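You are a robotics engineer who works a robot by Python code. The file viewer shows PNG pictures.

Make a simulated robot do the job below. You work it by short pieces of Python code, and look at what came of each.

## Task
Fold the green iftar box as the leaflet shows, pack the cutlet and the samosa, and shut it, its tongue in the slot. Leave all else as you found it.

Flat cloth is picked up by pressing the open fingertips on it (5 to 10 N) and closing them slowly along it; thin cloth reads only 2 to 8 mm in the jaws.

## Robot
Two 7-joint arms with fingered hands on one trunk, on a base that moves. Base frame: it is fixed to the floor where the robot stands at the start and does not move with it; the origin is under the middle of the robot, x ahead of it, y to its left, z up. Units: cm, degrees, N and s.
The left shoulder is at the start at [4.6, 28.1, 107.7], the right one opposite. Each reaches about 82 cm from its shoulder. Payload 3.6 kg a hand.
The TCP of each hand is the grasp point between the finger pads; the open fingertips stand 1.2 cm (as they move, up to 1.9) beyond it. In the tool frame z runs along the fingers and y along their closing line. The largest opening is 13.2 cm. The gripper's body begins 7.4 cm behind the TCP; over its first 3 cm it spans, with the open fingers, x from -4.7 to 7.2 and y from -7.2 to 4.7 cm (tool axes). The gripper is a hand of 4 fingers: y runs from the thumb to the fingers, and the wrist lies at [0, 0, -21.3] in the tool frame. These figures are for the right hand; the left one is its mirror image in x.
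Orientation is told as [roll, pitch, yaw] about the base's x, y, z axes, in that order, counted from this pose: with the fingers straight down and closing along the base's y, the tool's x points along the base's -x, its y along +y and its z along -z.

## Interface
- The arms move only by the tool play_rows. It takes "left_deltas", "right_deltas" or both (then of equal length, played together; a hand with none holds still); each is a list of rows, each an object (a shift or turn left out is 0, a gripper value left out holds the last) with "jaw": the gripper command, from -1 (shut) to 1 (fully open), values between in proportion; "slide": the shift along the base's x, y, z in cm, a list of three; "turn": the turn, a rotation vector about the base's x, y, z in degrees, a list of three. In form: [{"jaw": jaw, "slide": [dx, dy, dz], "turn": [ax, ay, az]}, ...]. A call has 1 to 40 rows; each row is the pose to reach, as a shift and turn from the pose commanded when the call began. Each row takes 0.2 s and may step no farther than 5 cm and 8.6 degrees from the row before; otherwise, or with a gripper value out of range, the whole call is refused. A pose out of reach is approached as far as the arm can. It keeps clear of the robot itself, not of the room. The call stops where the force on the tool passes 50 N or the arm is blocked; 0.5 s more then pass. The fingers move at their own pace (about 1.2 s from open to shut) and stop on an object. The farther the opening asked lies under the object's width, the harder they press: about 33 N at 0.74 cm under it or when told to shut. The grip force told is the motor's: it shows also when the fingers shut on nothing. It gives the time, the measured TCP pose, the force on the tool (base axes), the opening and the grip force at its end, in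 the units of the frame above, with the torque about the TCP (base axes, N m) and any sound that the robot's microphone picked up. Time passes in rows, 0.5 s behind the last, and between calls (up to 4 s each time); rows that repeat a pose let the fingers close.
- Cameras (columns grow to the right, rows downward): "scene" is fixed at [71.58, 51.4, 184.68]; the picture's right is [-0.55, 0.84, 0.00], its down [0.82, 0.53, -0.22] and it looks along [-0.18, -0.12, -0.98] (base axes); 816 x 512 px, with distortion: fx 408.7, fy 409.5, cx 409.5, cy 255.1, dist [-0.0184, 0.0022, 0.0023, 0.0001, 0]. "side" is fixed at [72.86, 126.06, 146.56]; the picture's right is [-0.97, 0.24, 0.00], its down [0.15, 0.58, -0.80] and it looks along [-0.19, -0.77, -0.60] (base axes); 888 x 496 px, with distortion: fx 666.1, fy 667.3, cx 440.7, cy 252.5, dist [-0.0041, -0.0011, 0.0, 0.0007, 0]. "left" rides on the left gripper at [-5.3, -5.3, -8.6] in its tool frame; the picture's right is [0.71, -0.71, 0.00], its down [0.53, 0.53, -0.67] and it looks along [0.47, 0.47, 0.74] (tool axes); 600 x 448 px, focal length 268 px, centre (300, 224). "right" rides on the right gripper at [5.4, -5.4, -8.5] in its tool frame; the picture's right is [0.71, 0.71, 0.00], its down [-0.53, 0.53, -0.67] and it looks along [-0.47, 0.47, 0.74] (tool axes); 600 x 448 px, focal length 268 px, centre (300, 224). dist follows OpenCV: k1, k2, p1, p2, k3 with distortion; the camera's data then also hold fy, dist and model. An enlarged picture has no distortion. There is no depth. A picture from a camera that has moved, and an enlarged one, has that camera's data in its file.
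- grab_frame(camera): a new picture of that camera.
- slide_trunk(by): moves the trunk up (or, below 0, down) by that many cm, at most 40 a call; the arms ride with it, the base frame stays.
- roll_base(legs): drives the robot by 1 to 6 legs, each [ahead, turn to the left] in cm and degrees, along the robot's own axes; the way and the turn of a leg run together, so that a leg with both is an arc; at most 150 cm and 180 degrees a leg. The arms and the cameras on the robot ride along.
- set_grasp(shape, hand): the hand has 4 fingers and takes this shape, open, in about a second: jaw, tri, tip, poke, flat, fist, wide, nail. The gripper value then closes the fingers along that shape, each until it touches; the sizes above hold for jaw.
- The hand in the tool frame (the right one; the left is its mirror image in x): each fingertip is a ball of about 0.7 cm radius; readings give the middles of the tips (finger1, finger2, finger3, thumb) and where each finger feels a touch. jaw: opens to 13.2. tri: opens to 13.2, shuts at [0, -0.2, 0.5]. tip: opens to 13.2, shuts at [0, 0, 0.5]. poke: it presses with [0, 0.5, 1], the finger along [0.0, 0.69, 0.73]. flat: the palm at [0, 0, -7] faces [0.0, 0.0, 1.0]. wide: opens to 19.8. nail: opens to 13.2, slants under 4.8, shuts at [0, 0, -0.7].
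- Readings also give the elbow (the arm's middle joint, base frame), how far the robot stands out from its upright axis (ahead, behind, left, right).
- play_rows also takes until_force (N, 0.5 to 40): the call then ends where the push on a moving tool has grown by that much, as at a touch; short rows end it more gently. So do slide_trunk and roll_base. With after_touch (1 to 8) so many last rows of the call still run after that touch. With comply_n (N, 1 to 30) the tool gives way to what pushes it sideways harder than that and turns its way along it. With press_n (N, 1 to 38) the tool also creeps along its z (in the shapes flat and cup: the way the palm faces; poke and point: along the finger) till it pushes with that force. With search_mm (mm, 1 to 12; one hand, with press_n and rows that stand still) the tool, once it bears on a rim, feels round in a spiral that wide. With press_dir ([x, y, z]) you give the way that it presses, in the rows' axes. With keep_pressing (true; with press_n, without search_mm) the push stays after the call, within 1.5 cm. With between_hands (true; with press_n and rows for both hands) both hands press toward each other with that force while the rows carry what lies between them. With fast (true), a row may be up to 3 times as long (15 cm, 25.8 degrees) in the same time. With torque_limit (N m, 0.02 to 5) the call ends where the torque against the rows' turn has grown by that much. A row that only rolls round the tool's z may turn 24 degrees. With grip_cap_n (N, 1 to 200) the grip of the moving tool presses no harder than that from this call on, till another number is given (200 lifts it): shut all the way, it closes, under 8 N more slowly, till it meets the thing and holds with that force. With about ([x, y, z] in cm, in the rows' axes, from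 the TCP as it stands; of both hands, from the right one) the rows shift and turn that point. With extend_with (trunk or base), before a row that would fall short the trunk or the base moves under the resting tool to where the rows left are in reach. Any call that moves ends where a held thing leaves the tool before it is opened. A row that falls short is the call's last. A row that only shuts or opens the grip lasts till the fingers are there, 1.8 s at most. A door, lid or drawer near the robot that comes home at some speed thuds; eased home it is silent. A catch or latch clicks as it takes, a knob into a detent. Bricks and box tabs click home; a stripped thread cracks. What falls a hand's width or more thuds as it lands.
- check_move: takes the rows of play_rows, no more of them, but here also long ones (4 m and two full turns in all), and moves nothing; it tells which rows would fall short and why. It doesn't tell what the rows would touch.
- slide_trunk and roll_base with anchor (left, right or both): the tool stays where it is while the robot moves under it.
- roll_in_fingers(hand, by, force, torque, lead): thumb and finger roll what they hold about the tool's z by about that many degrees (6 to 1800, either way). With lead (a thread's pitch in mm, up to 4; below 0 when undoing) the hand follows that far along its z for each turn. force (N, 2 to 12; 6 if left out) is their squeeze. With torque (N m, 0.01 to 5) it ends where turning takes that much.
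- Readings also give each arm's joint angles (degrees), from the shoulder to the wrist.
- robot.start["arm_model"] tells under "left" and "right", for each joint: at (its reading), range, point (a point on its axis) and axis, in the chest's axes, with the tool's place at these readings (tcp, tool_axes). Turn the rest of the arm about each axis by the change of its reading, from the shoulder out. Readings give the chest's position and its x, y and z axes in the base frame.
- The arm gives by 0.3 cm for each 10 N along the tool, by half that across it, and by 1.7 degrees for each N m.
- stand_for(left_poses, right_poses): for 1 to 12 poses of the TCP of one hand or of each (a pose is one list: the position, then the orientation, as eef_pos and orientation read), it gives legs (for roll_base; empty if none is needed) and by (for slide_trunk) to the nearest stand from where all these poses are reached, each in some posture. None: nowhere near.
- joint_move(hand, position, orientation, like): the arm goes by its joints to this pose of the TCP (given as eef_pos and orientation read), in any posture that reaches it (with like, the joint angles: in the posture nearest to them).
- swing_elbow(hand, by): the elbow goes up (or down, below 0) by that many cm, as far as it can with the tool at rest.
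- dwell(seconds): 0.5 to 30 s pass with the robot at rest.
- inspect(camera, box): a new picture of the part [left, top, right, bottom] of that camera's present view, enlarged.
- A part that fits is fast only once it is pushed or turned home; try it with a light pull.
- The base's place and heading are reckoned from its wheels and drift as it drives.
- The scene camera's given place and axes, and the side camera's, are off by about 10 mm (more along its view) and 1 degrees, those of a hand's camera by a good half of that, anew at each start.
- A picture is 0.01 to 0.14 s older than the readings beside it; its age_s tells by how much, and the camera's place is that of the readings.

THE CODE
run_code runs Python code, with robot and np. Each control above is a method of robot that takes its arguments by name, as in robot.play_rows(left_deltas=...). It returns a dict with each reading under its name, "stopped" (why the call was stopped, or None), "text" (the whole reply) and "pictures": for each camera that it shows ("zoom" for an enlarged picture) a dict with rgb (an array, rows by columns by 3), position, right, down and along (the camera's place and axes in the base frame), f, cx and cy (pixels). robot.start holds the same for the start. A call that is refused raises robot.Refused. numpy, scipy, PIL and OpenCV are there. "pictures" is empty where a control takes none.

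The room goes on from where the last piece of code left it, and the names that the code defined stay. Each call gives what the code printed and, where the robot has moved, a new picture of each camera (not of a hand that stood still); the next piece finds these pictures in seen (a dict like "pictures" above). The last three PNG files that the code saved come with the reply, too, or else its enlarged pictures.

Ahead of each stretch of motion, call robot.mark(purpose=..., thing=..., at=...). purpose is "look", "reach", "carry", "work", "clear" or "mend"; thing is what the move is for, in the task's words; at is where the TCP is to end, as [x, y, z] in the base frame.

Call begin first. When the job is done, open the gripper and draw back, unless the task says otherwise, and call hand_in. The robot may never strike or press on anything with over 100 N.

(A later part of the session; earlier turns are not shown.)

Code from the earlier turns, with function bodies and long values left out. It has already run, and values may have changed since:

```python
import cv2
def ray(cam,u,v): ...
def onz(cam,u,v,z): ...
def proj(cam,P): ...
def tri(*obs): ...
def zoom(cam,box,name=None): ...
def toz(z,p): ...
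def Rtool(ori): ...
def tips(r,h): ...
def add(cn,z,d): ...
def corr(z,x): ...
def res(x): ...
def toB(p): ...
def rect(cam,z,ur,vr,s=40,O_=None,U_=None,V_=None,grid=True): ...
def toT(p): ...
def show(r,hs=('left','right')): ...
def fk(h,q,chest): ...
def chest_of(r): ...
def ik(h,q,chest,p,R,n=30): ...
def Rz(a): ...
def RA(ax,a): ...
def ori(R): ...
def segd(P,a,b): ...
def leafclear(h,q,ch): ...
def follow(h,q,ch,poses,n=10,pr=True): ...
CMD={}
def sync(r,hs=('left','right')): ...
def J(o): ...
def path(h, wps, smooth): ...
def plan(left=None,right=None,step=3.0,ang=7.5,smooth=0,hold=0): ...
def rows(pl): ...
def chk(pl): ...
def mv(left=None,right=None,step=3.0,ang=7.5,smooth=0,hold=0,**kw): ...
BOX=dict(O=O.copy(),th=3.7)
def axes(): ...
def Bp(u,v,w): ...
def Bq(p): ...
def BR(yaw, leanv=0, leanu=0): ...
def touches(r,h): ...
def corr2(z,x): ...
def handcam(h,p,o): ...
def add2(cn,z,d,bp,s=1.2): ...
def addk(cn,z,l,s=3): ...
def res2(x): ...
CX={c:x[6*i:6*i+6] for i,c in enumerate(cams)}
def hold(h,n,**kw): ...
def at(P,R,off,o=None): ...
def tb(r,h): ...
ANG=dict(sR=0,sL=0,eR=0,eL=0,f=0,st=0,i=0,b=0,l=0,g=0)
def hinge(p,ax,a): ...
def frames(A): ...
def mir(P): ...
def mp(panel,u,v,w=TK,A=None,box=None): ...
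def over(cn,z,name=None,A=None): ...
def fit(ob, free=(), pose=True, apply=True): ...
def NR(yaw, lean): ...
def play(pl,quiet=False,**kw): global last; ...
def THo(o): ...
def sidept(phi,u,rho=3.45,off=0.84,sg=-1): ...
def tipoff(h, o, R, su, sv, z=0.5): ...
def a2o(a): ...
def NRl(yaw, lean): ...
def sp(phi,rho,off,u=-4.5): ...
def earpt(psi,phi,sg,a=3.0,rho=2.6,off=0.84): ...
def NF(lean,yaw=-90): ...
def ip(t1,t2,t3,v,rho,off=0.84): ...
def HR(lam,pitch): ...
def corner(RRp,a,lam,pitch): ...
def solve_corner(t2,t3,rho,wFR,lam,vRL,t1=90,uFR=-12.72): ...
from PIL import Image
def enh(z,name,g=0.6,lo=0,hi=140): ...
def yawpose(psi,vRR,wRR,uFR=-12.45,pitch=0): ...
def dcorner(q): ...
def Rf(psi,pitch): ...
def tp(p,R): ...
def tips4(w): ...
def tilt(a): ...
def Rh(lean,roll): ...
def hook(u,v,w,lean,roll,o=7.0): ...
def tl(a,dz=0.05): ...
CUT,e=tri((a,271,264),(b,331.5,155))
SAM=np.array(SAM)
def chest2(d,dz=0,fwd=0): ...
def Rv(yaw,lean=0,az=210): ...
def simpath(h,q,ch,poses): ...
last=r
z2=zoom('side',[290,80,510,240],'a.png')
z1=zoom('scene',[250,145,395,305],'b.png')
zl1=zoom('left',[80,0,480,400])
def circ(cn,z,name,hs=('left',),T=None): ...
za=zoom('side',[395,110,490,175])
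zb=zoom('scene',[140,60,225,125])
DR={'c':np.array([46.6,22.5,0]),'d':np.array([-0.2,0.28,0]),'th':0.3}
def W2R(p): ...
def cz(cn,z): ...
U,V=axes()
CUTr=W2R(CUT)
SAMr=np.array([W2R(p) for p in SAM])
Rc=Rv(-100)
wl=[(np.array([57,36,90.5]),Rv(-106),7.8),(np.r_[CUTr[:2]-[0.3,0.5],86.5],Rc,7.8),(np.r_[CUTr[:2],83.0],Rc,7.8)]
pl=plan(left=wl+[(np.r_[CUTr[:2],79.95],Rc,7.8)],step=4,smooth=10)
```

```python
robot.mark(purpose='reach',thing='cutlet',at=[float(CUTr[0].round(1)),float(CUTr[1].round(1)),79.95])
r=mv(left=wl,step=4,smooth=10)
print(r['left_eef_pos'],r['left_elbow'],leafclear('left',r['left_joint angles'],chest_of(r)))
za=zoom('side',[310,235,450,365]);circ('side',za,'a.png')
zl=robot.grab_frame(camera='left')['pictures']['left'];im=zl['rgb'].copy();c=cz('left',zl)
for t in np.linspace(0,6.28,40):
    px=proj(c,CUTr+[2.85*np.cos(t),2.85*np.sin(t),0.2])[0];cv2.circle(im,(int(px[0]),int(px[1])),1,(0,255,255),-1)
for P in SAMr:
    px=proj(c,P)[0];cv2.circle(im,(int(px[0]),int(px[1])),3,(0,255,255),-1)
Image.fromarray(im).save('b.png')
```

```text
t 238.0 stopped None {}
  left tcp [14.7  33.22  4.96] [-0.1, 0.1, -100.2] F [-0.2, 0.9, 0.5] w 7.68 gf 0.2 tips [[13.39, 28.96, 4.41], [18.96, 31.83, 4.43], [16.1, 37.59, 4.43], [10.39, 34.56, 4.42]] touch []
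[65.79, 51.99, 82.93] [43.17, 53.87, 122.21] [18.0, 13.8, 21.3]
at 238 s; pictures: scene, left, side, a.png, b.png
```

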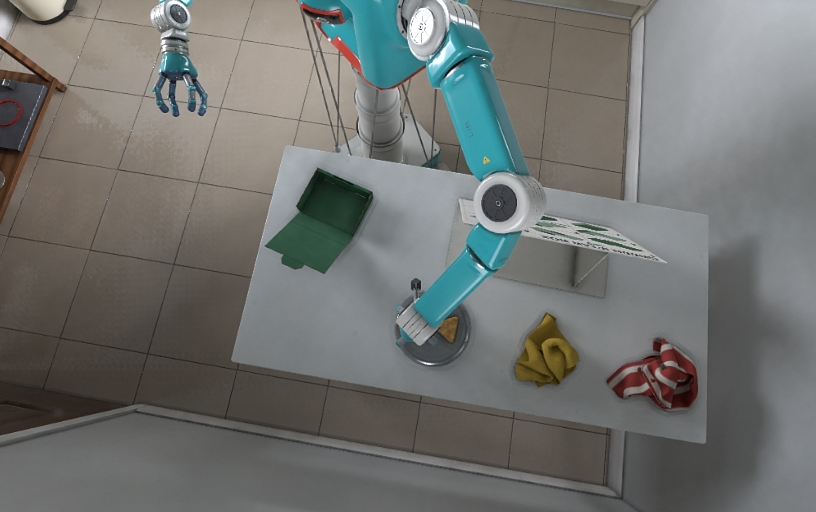

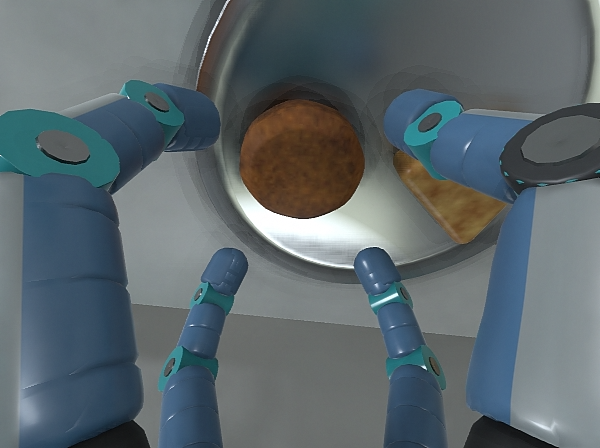

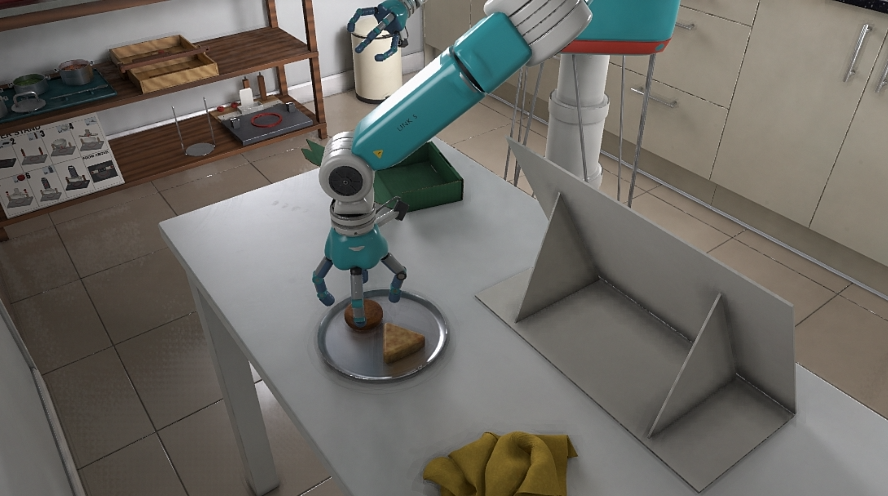

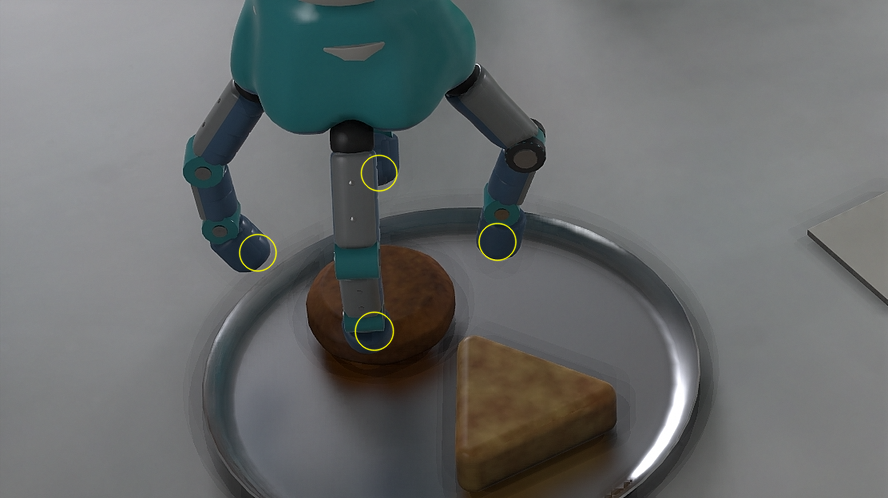

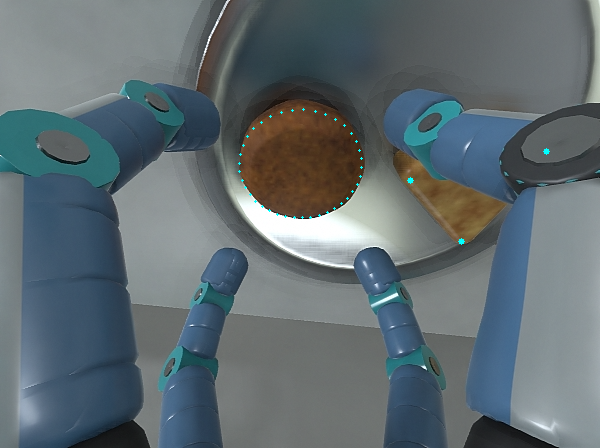

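```python
pc=np.r_[CUTr[:2]+[-0.1,0.05],79.88]
pl=plan(left=[(pc,Rc,7.6)],step=1.6)
pl['left']+=[(pc,Rc,J(7.6)),(pc,Rc,-1)]
r=play(pl,grip_cap_n=6)
print(r['left_eef_pos'],r['left_fingertips'],r['left_touch'])
```

```text
t 240.2 stopped None {'left_mean force': [-0.03, 0.34, 0.24], 'right_mean force': [-0.05, 0.11, -0.13]}
  left tcp [14.66 33.26  1.9 ] [0.2, -0.4, -99.7] F [0.6, -0.9, 0.2] w 5.27 gf 5.9 tips [[13.72, 30.14, 1.38], [17.86, 32.23, 1.39], [15.68, 36.43, 1.38], [11.65, 34.22, 1.29]] touch [[13.82, 30.59, 1.52], [17.44, 32.39, 1.39], [15.51, 36.01, 1.38], [11.95, 34.06, 1.42]]
[65.75, 52.02, 79.87] [[-3.25, 0.04, 0.54], [-0.02, 3.36, 0.52], [3.33, 0.02, 0.5], [0.02, -3.16, 0.6]] [[-2.8, 0.0, 0.4], [0.0, 2.91, 0.52], [2.88, -0.02, 0.5], [-0.04, -2.83, 0.47]]
at 240 s; pictures: scene, left, side
```

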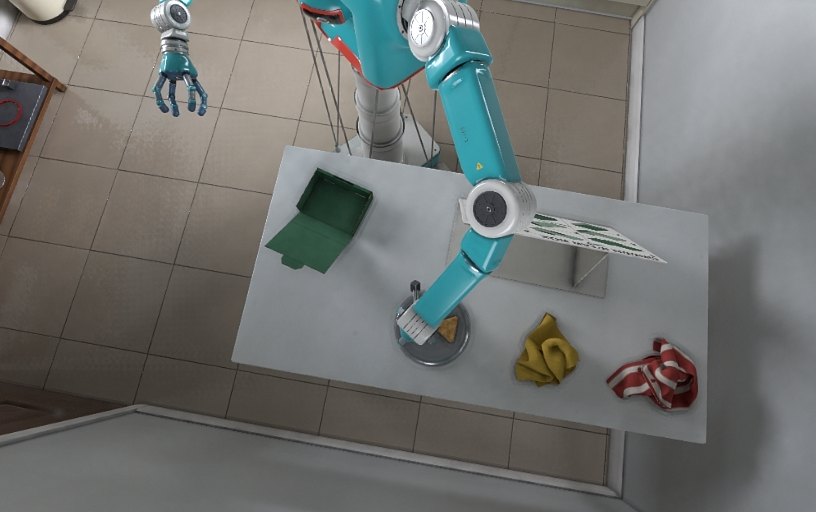

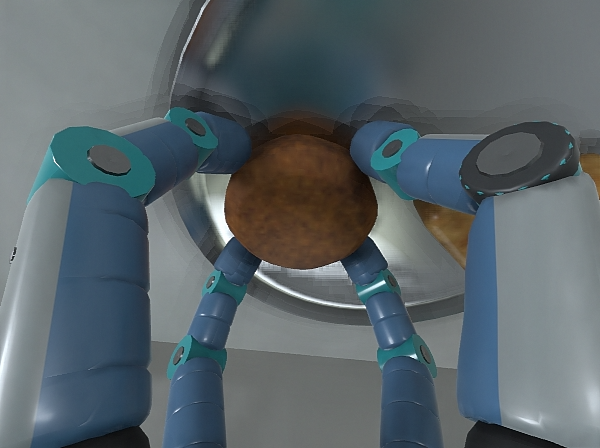

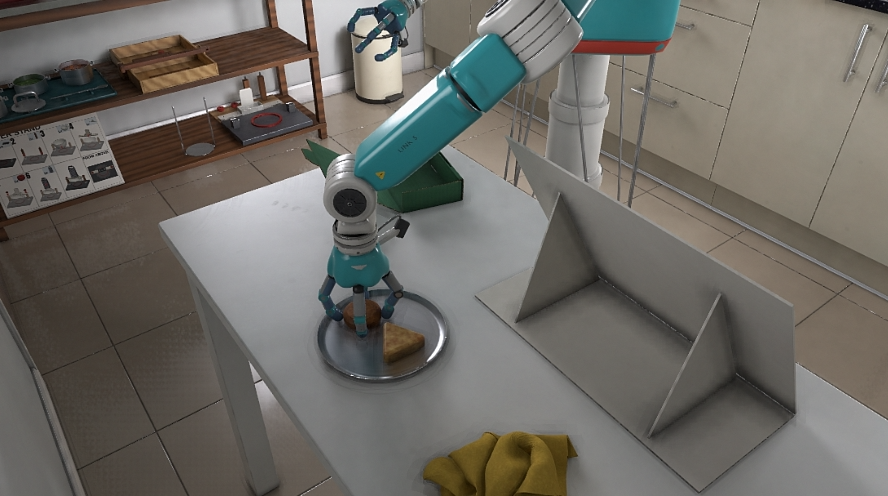

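```python
Rb=BR(-135,0,0);pb=Bp(-5.7,-3.0,1.72)
robot.mark(purpose='carry',thing='cutlet',at=[float(x) for x in pb.round(1)])
p0,R0=CMD['left']
wl=[(p0+[-0.2,-0.3,4.5],R0,None),(Bp(1.0,19,10.0),Rv(-113),None),(Bp(-5.2,3.0,9.8),Rb,None),(Bp(-5.7,-3.0,7.5),Rb,None),(Bp(-5.7,-3.0,2.6),Rb,None)]
pl=plan(left=wl,step=3.5,smooth=8);chk(pl)
r=play(pl)
z2=zoom('side',[360,120,490,225],'a.png')
```

```text
rows 15 every row is in reach
left fingertips at the last pose, as now bent (base frame): [[48.5, 10.6, 80.1], [53.2, 11.2, 80.1], [52.5, 15.9, 80.1], [48.0, 15.2, 80.1]]
left model q [ 51.  50. -84. 112.  57. -71.  59.] elb [ 51.  40. 113.] leaf [13.6 12.8 15.2] err 0.0
t 243.8 stopped None {}
  left tcp [-5.52 -3.09  2.6 ] [-0.1, 0.3, -127.3] F [0.3, 0.4, -1.8] w 5.23 gf 5.6 tips [[-7.79, -5.41, 2.04], [-3.16, -5.48, 2.07], [-3.14, -0.75, 2.12], [-7.73, -0.84, 2.01]] touch [[-7.46, -5.08, 2.07], [-3.47, -5.07, 2.08], [-3.45, -1.12, 2.07], [-7.5, -1.15, 2.07]]
at 244 s; pictures: scene, left, side, a.png
```

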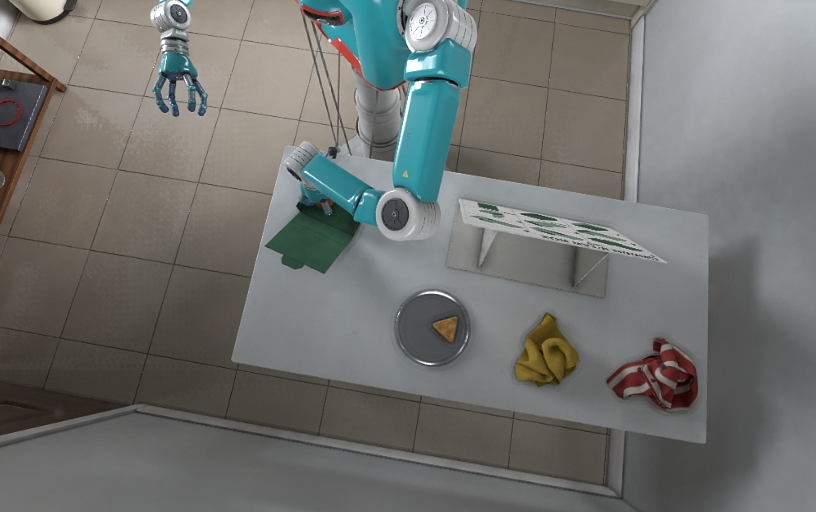

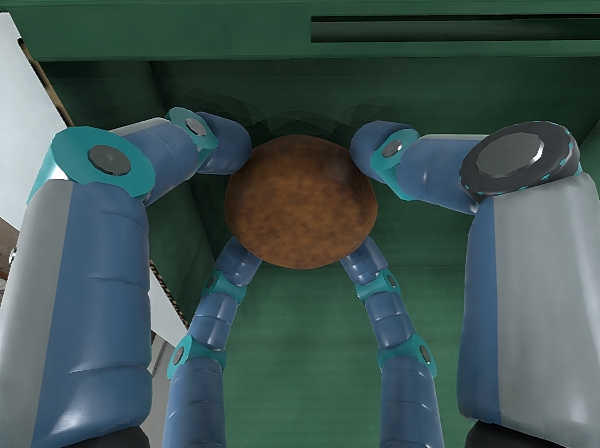

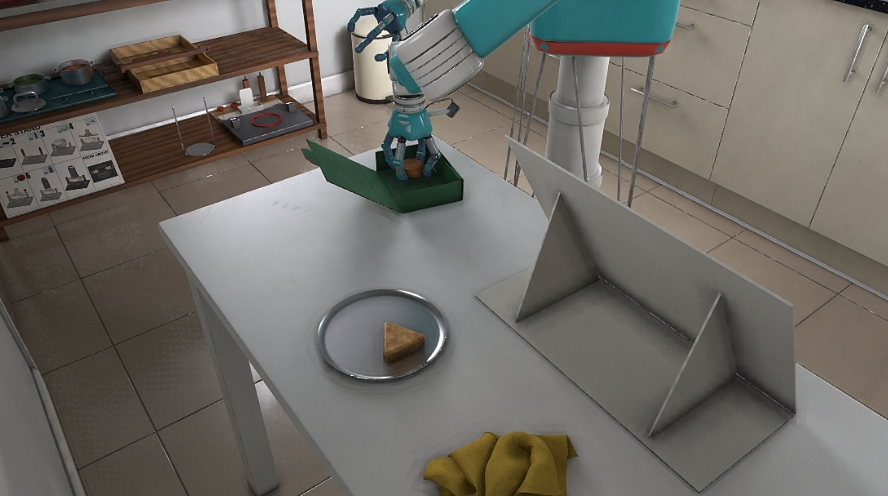

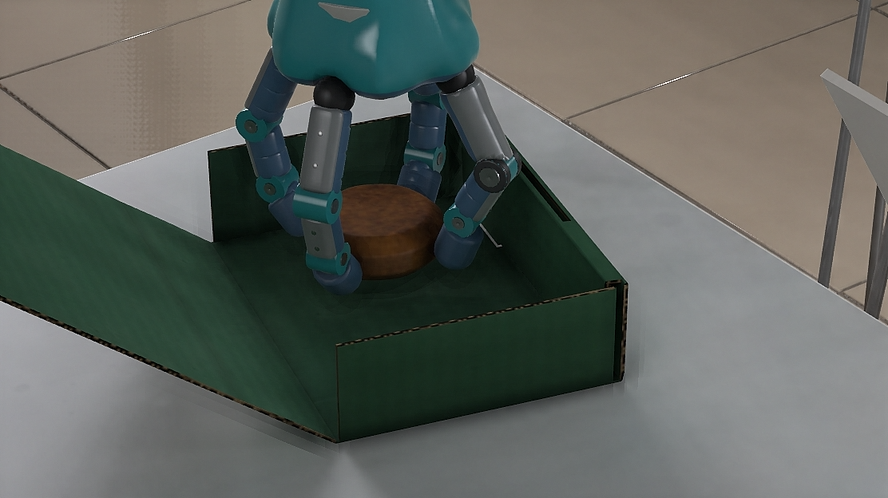

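```python
r=mv(left=[(Bp(-5.6,-3.2,1.5),Rb,None)],step=0.3,until_force=2.5)
p0,R0=CMD['left'];q=Bq(p0)
SCr=SAMr.mean(0);dA=(SAMr[0]-SCr)[:2];dA/=np.linalg.norm(dA);ys=np.degrees(np.arctan2(dA[1],dA[0]));print(ys)
Rs_=Rv(ys);ps=np.r_[SCr[:2]+0.45*dA+[-0.1,0.05],79.93]
robot.mark(purpose='clear',thing='cutlet',at=[float(x) for x in Bp(q[0],q[1],7.5).round(1)])
r=play({'left':[(p0,R0,J(6.5))]*2+[(p0+[0,0,z],R0,J(6.5)) for z in (1.2,3.2,5.6)]},quiet=True)
robot.mark(purpose='reach',thing='samosa',at=[float(x) for x in ps.round(1)])
wl=[(Bp(-5.0,4.0,10.0),Rv(-120),7.0),(np.array([58,38,89.]),Rv(-95),8.2),(ps+[0,-1.0,6.5],Rs_,8.4),(ps+[0,0,3.1],Rs_,8.4)]
pl=plan(left=wl,step=4,smooth=10);chk(pl)
r=play(pl)
print(r['left_eef_pos'],r['left_elbow'],leafclear('left',r['left_joint angles'],chest_of(r)))
zl=robot.grab_frame(camera='left')['pictures']['left'];im=zl['rgb'].copy();c=cz('left',zl)
for P in SAMr:
    px=proj(c,P)[0];cv2.circle(im,(int(px[0]),int(px[1])),3,(0,255,255),-1)
Image.fromarray(im).save('b.png')
z1=zoom('scene',[250,145,395,305],'a.png')
```

```text
t 245.5 stopped stopped in row 4 (left hand): the force on the tool changed by as much as was asked; the commanded pose now lies on the row's line, as far along as the tool got {}
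  left tcp [-5.8  -3.23  1.62] [-0.1, 0.2, -127.3] F [-0.4, -1.0, 1.7] w 5.23 gf 6.3 tips [[-8.07, -5.55, 1.07], [-3.44, -5.62, 1.09], [-3.43, -0.89, 1.13], [-8.01, -0.97, 1.03]] touch [[-7.8, -5.25, 1.05], [-3.68, -5.27, 1.14], [-3.77, -1.21, 1.13], [-7.77, -1.27, 1.11]]
-70.26501100594828
rows 13 every row is in reach
left fingertips at the last pose, as now bent (base frame): [[63.2, 54.8, 82.5], [65.6, 59.8, 82.5], [60.6, 62.1, 82.4], [58.2, 57.1, 82.5]]
left model q [ 32.  89. -77.  72. 110. -46.  21.] elb [ 40.  56. 123.] leaf [14.5 13.3 15.1] err 0.01
t 250.7 stopped None {}
  left tcp [11.63 40.27  4.86] [0.2, -0.4, -70.3] F [-0.6, -0.2, 0.2] w 8.25 gf 0.0 tips [[12.64, 35.56, 4.4], [16.38, 41.19, 4.34], [10.68, 45.02, 4.39], [6.93, 39.32, 4.34]] touch []
[61.8, 58.56, 82.83] [39.99, 56.2, 123.67] [19.3, 13.3, 19.6]
at 251 s; pictures: scene, left, side, b.png, a.png
```

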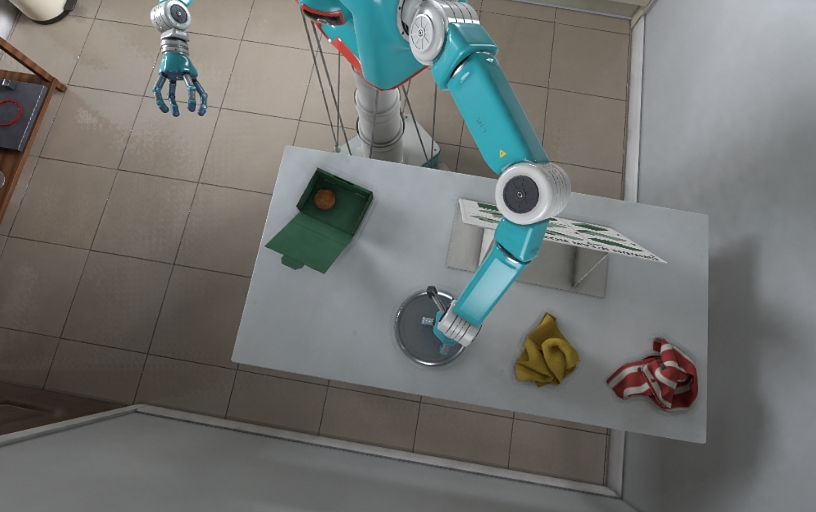

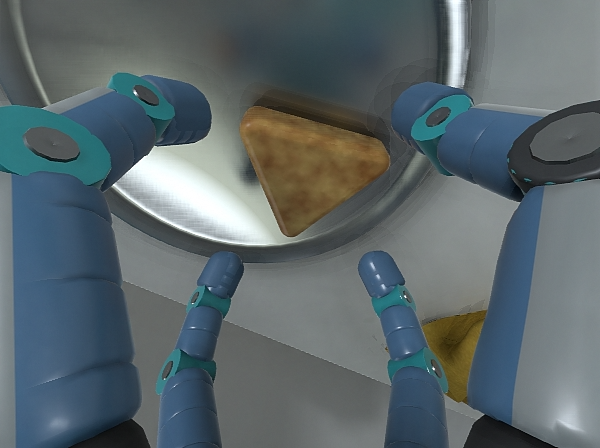

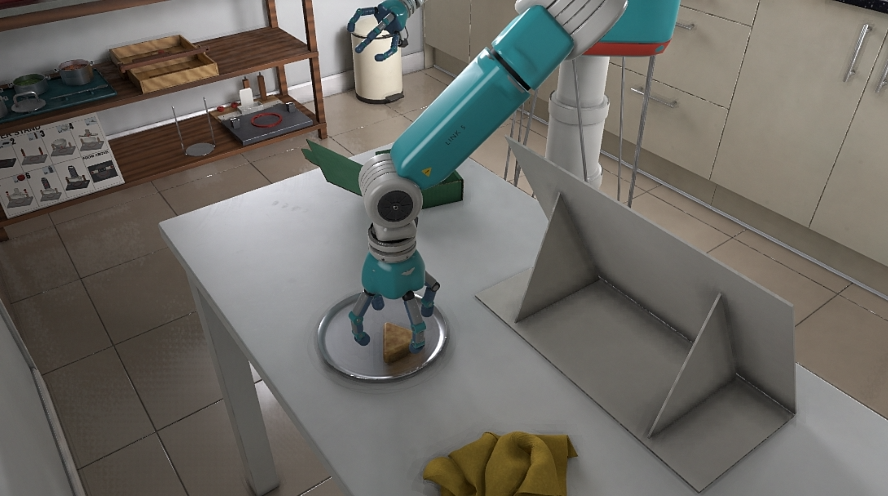

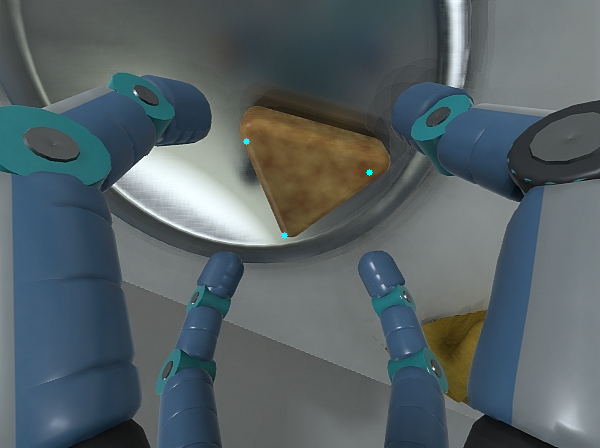

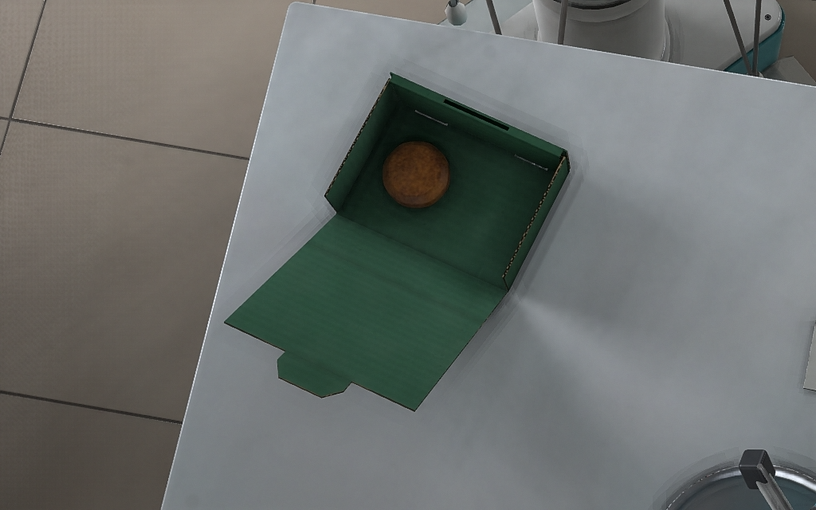

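```python
ps2=np.array([61.72,58.45,79.9])
pl=plan(left=[(ps2,Rs_,8.2)],step=1.6)
pl['left']+=[(ps2,Rs_,J(8.2)),(ps2,Rs_,-1)]
r=play(pl,grip_cap_n=6)
print(r['left_eef_pos'],r['left_fingertips'],r['left_touch'])
za=zoom('side',[325,265,465,385],'a.png')
```

```text
t 253.4 stopped None {'left_mean force': [0.19, -0.11, 0.06], 'right_mean force': [0.04, 0.07, 0.06]}
  left tcp [11.46 40.14  2.12] [0.0, 0.2, -70.2] F [0.6, -0.1, -0.5] w 4.31 gf 6.0 tips [[12.21, 36.96, 1.62], [14.01, 40.65, 1.56], [10.82, 43.49, 1.65], [9.08, 39.64, 1.58]] touch [[12.03, 37.39, 1.7], [13.64, 40.82, 1.63], [10.89, 43.1, 1.72], [9.46, 39.85, 1.69]]
[61.65, 58.4, 80.09] [[-3.26, 0.07, 0.49], [-0.03, 2.6, 0.56], [3.41, 0.07, 0.48], [0.01, -2.43, 0.54]] [[-2.8, -0.02, 0.41], [0.21, 2.27, 0.49], [3.02, 0.06, 0.41], [0.13, -2.02, 0.43]]
at 253 s; pictures: scene, left, side, a.png
```

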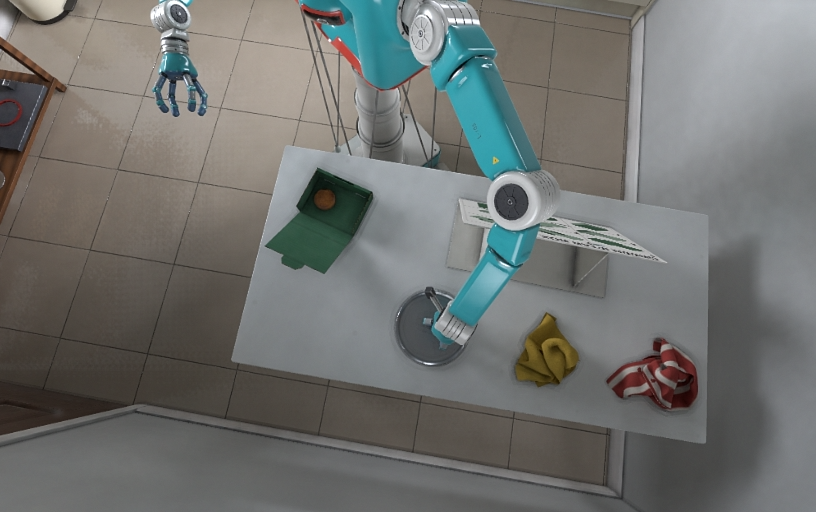

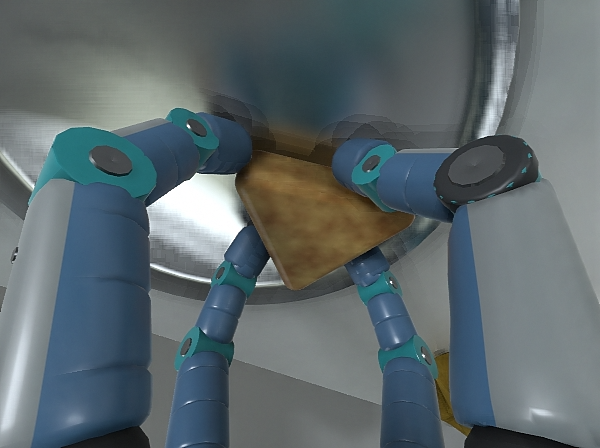

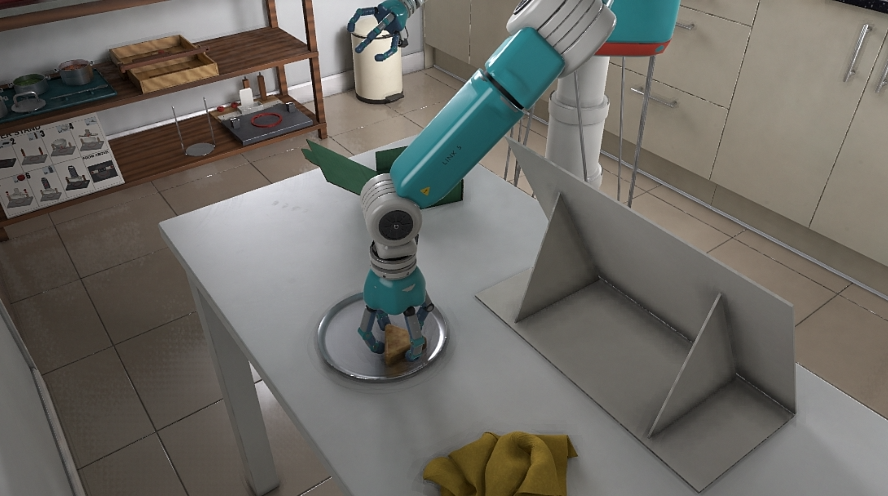

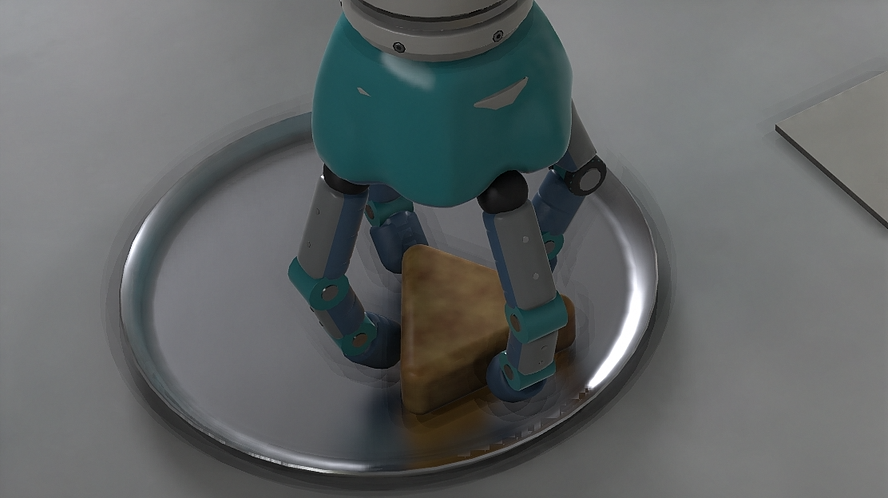

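```python
pb=Bp(-6.1,2.75,1.85)
robot.mark(purpose='carry',thing='samosa',at=[float(x) for x in pb.round(1)])
p0,R0=CMD['left']
wl=[(p0+[0,-0.5,4.5],R0,None),(np.array([58.5,40,88.]),Rv(-98),None),(Bp(-4.5,9.0,10.0),Rv(-122),None),(Bp(-6.1,2.9,8.2),Rb,None),(Bp(-6.1,2.75,2.7),Rb,None)]
pl=plan(left=wl,step=3.5,smooth=8);chk(pl)
r=play(pl)
z2=zoom('side',[360,120,490,225],'a.png')
```

```text
rows 15 every row is in reach
left fingertips at the last pose, as now bent (base frame): [[47.5, 16.3, 80.1], [51.6, 17.4, 80.1], [51.6, 21.7, 80.1], [47.6, 20.4, 80.1]]
left model q [ 47.  60. -84. 119.  54. -68.  57.] elb [ 49.  45. 114.] leaf [11.3 11.3 15.1] err 0.0
t 256.9 stopped None {}
  left tcp [-5.93  2.65  2.58] [0.0, -0.3, -127.2] F [0.6, 0.2, -0.3] w 4.29 gf 5.8 tips [[-8.17, 0.38, 2.02], [-4.12, 0.79, 2.02], [-3.48, 5.01, 2.08], [-7.65, 4.37, 2.04]] touch [[-7.87, 0.66, 2.09], [-4.26, 1.26, 2.14], [-3.72, 4.87, 2.04], [-7.24, 4.17, 2.16]]
at 257 s; pictures: scene, left, side, a.png
```

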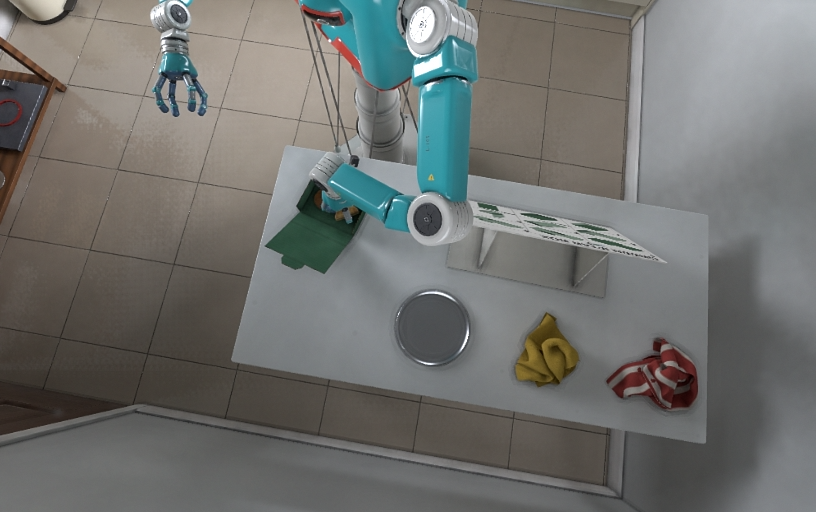

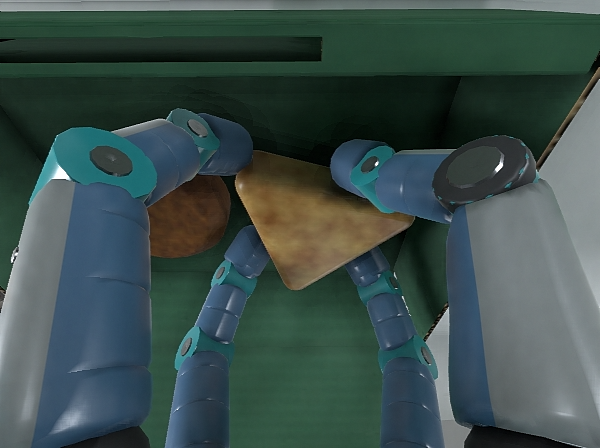

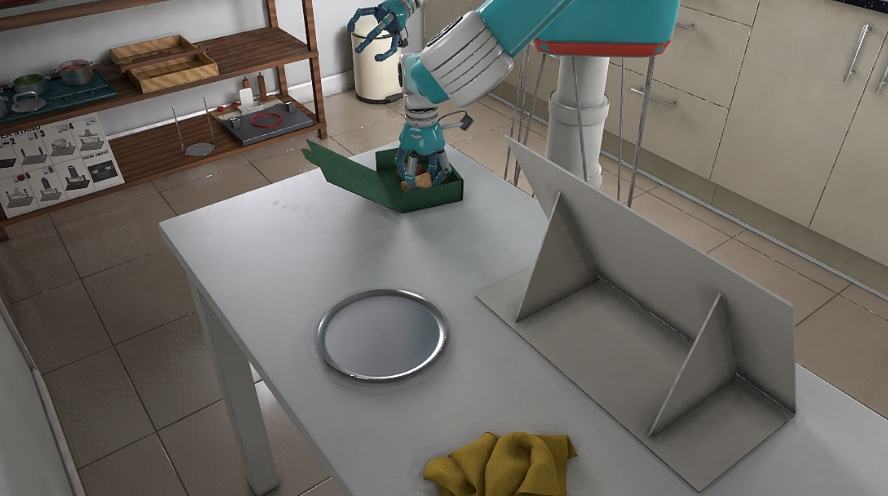

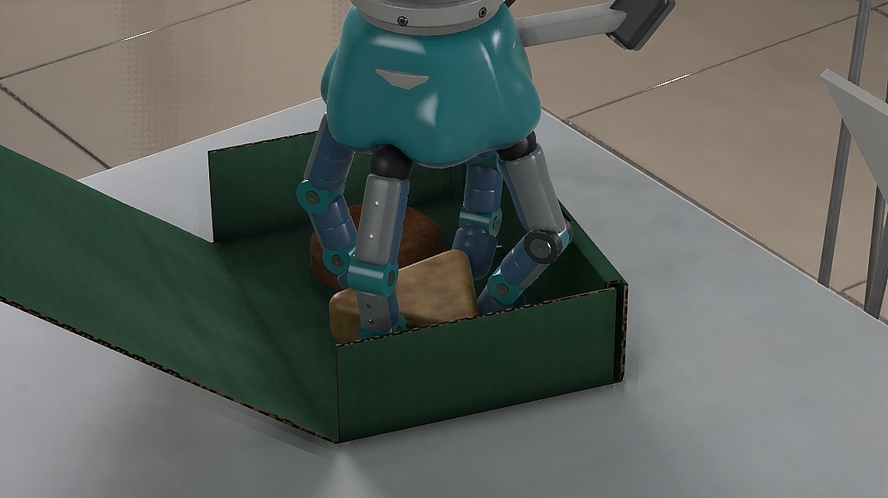

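```python
r=mv(left=[(Bp(-6.0,2.75,1.55),Rb,None)],step=0.3,until_force=2.5)
p0,R0=CMD['left'];q=Bq(p0)
robot.mark(purpose='clear',thing='samosa',at=[float(x) for x in Bp(q[0],q[1],9).round(1)])
r=play({'left':[(p0,R0,J(6.6))]*3+[(p0+[0,0,z],R0,J(6.6)) for z in (1.0,3.0,5.5,7.5)]})
z2=zoom('side',[290,80,510,240],'a.png')
z5=zoom('side',[405,135,475,205]);enh(z5,'b.png',0.8,0,110)
```

```text
t 258.4 stopped stopped in row 4 (left hand): the force on the tool changed by as much as was asked; the commanded pose now lies on the row's line, as far along as the tool got {}
  left tcp [-5.92  2.72  1.81] [-0.1, 0.2, -127.2] F [0.0, -0.2, 1.0] w 4.25 gf 6.2 tips [[-8.16, 0.45, 1.22], [-4.11, 0.86, 1.25], [-3.46, 5.08, 1.34], [-7.64, 4.44, 1.27]] touch [[-7.88, 0.68, 1.28], [-4.25, 1.28, 1.35], [-3.65, 4.85, 1.32], [-7.18, 4.31, 1.37]]
t 261.2 stopped None {}
  left tcp [-6.04  2.84  9.23] [-0.1, 0.2, -127.1] F [-0.4, 0.6, -0.5] w 6.64 gf 0.1 tips [[-8.89, -0.0, 8.76], [-3.18, 0.06, 8.68], [-3.21, 5.66, 8.77], [-8.86, 5.69, 8.76]] touch []
at 261 s; pictures: scene, left, side, a.png, b.png
```

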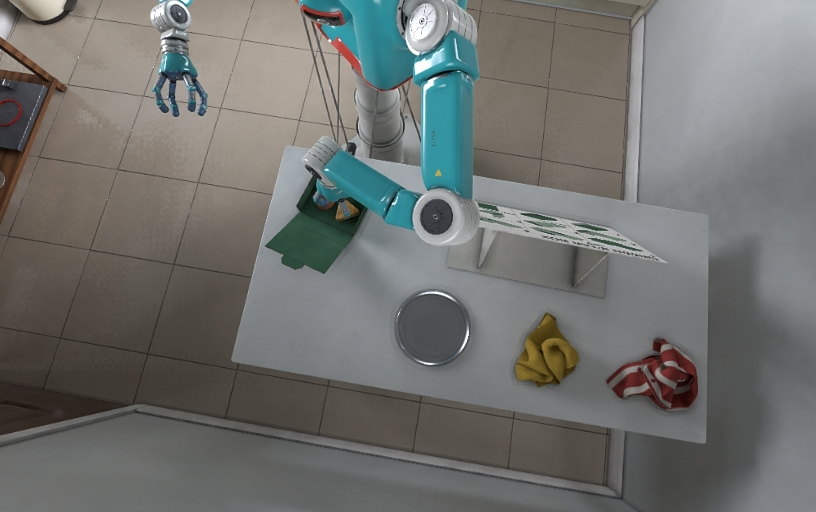

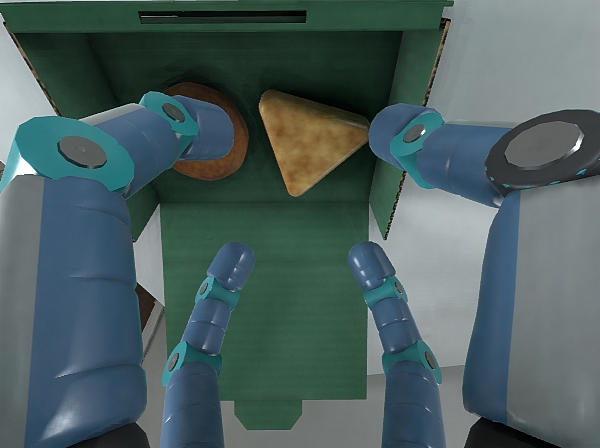

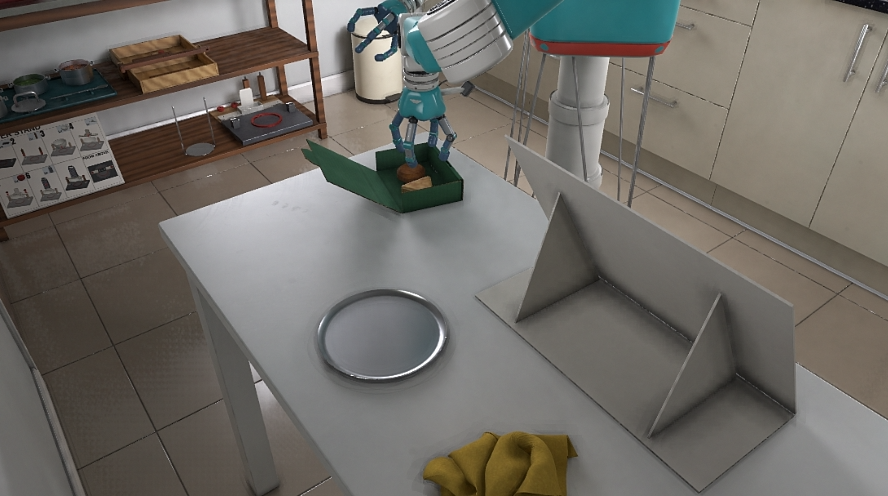

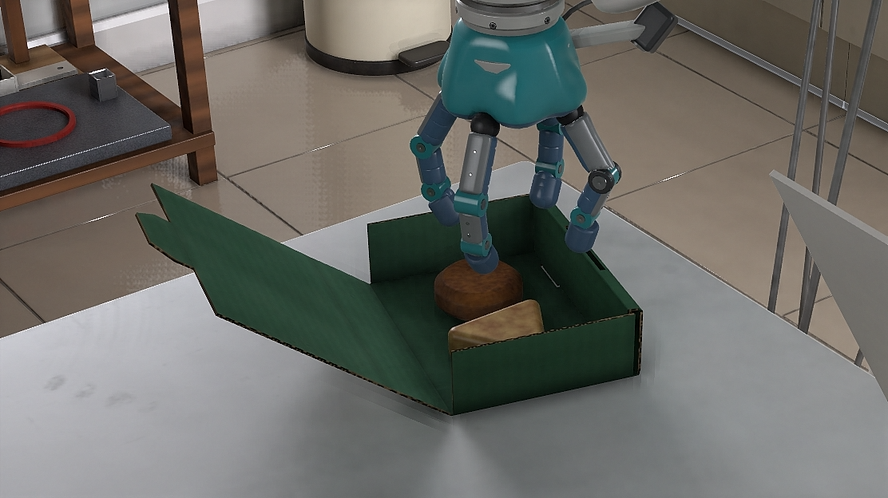

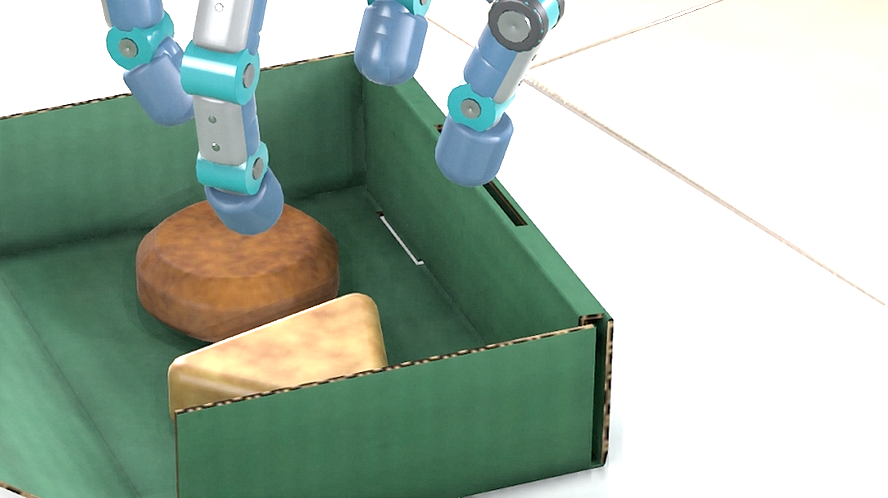

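```python
z5=zoom('side',[424,158,448,180]);enh(z5,'a.png',0.8,0,100)
z7=zoom('left',[120,0,330,60]);enh(z7,'b.png',0.8,0,130)
z8=zoom('side',[445,155,475,190]);enh(z8,'c.png',0.8,0,130)
```

```text
at 261 s; pictures: a.png, b.png, c.png
```

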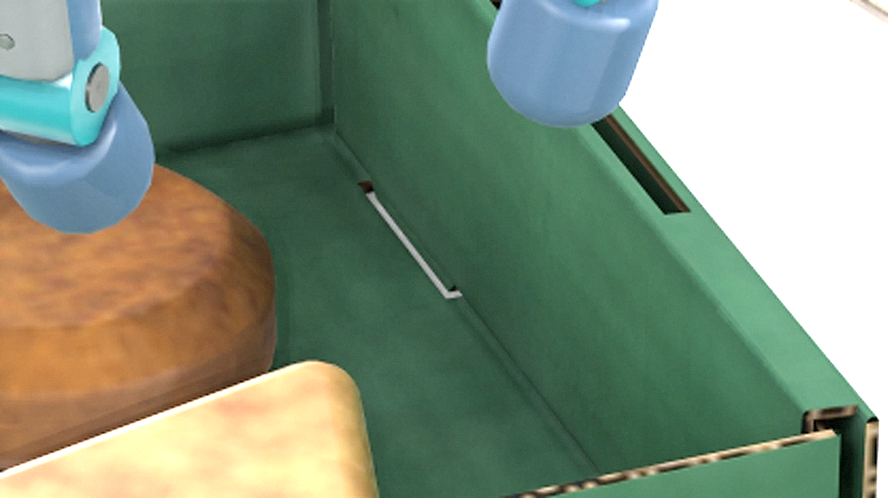

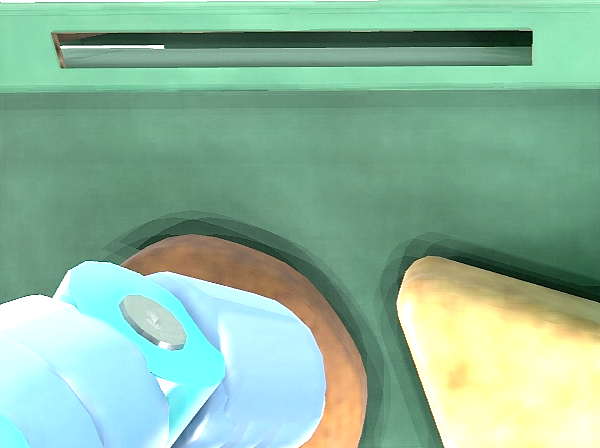

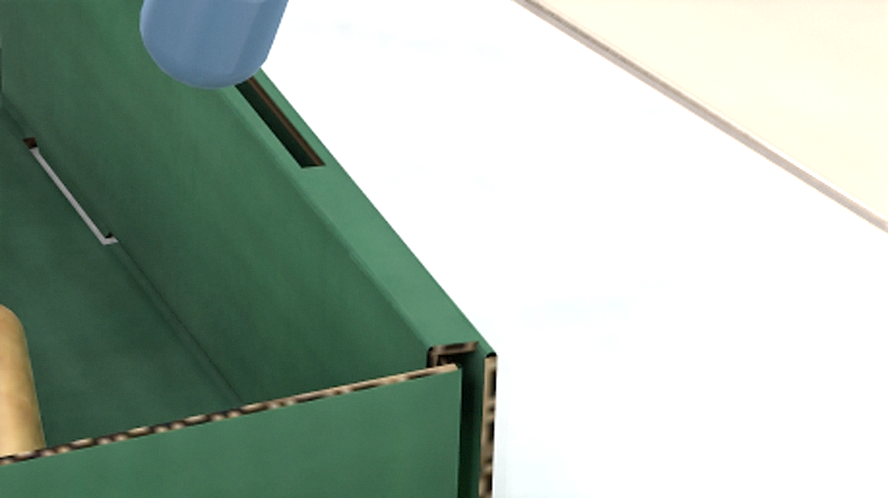

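```python
def rowpose(P,R,o,side):
    # pose such that the mid of the fingertip pair on the given side (+1: toward +u, -1: toward -u) is at box point P
    Rr=o/2+0.67;T=np.array([[Rr,0,.5],[0,Rr,.5],[-Rr,0,.5],[0,-Rr,.5]])@R.T
    k=np.argsort(side*(T@U))[-2:];return (Bp(*P)-T[k].mean(0),R,o)
def RLb(mu,yaw=-45): return RA(-V,-mu)@BR(yaw,0,0)
def RRf(lam,yaw=-45): return RA(-V,lam)@BR(yaw,0,0)
La=[(Bp(-2,5.0,13.5),RLb(3,-118),4.5),(Bp(8,6.2,15.0),RLb(12,-75),1.0),rowpose((15.0,6.0,12.2),RLb(20),0,-1),rowpose((14.5,6.0,8.9),RLb(22),0,-1)]
Lb=[rowpose(P,RLb(mu),0,-1) for P,mu in (((13.9,6,8.9),22),((11.4,6,11.7),24),((7.85,6,13.7),26),((3.9,5.8,14.3),28),((1.7,4,11.5),29),((0.95,1.5,8.8),29),((0.4,0.5,7.6),28),((-0.5,0.5,7.45),24),((-1.2,0.5,7.0),19),((-1.63,0.5,6.46),15))]
chk({'left':plan(left=La+Lb,step=4.5,ang=8.4)['left']})
print(Bq(CMD['right'][0]).round(1))
for yaw in (-45,45):
    Ra=[(Bp(-14,-24,14.0),RA(-U,-30)@RRf(35,yaw+(20 if yaw<0 else -20)),5.0),rowpose((-16,-4,7.0),RRf(40,yaw),3.05,1),rowpose((-12.75,0,3.2),RRf(40,yaw),3.05,1)]
    Rc_=[rowpose((-15.5,0,7),RRf(35,yaw),3.05,1),rowpose((-12,0,14),RRf(10,yaw),3.05,1),rowpose((-10,0,5.6),RRf(5,yaw),3.05,1),rowpose((-9.6,0,7.8),RRf(26,yaw),3.05,1)]
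    chk({'right':plan(right=Ra,step=4.5,ang=8.4)['right']})
    chk({'right':plan(right=Ra+Rc_,step=4.5,ang=8.4)['right']})
```

```text
rows 19 every row is in reach
left fingertips at the last pose, as now bent (base frame): [[57.6, 14.9, 83.6], [56.9, 20.5, 83.6], [51.5, 19.8, 85.1], [52.2, 14.2, 85.1]]
left model q [ 52.  58. -76. 103.  85. -73. 124.] elb [ 51.  43. 116.] leaf [14.2 14.2 28.3] err 0.01
[ -8.7 -42.2  14. ]
rows 11 right hand would fall short: row 10, 11 (row 10: the arm would meet the robot's body; short by 4.0 cm and 2.0 degrees; no clear posture reaches the last pose from here; it does with the tool turned by [23.0, 3.0, 19.0] degrees about the base axes; with extend_with the robot looks for a place from which the rows are in reach)
right fingertips at the last pose, as now bent (base frame): [[39.4, 17.8, 78.3], [43.8, 18.5, 82.1], [44.6, 12.7, 82.0], [40.1, 12.0, 78.3]]
right model q [ 13. -20. -77.  74. -26. -74.  14.] elb [ 15. -13.  97.] leaf [60.8 34.  29.9] err 0.0
rows 19 right hand would fall short: row 9, 10, 11, 12, 13, 14, 15, 16, 17, 18, 19 (row 9: the arm would meet the robot's body; short by 1.1 cm and 1.0 degrees; the last pose is in reach with the trunk moved by -40.0 cm; with extend_with the robot looks for a place from which the rows are in reach)
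right fingertips at the last pose, as now bent (base frame): [[41.9, 18.2, 83.8], [47.1, 19.0, 86.4], [47.9, 13.1, 86.3], [42.6, 12.4, 83.8]]
right model q [ 73. -20. -94.  72.  42. -75.  46.] elb [ 34. -14. 113.] leaf [60.  33.6 30. ] err 0.01
rows 12 right hand would fall short: row 11, 12 (row 11: the arm would meet the robot's body; short by 3.6 cm and 3.0 degrees; no clear posture reaches the last pose from here; it does with the tool turned by [23.0, 3.0, 19.0] degrees about the base axes; with extend_with the robot looks for a place from which the rows are in reach)
right fingertips at the last pose, as now bent (base frame): [[40.2, 12.1, 78.3], [39.3, 17.9, 78.2], [43.8, 18.4, 82.0], [44.6, 12.6, 82.1]]
right model q [ 34. -18. -90.  74.  -7. -80. -56.] elb [ 23. -15. 100.] leaf [62.4 34.  29.9] err 0.0
rows 20 right hand would fall short: row 10, 11, 12, 13, 14, 15, 16, 17, 18, 19, 20 (row 10: the arm would meet the robot's body; short by 2.8 cm and 5.0 degrees; the last pose is in reach with the trunk moved by -45.0 cm; with extend_with the robot looks for a place from which the rows are in reach)
right fingertips at the last pose, as now bent (base frame): [[42.7, 12.4, 83.8], [41.8, 18.2, 83.8], [47.1, 18.9, 86.3], [47.9, 13.1, 86.4]]
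right model q [ 73. -20. -94.  72.  42. -75. -44.] elb [ 34. -13. 113.] leaf [61.2 33.6 30. ] err 0.01
at 261 s; pictures: scene, side
```

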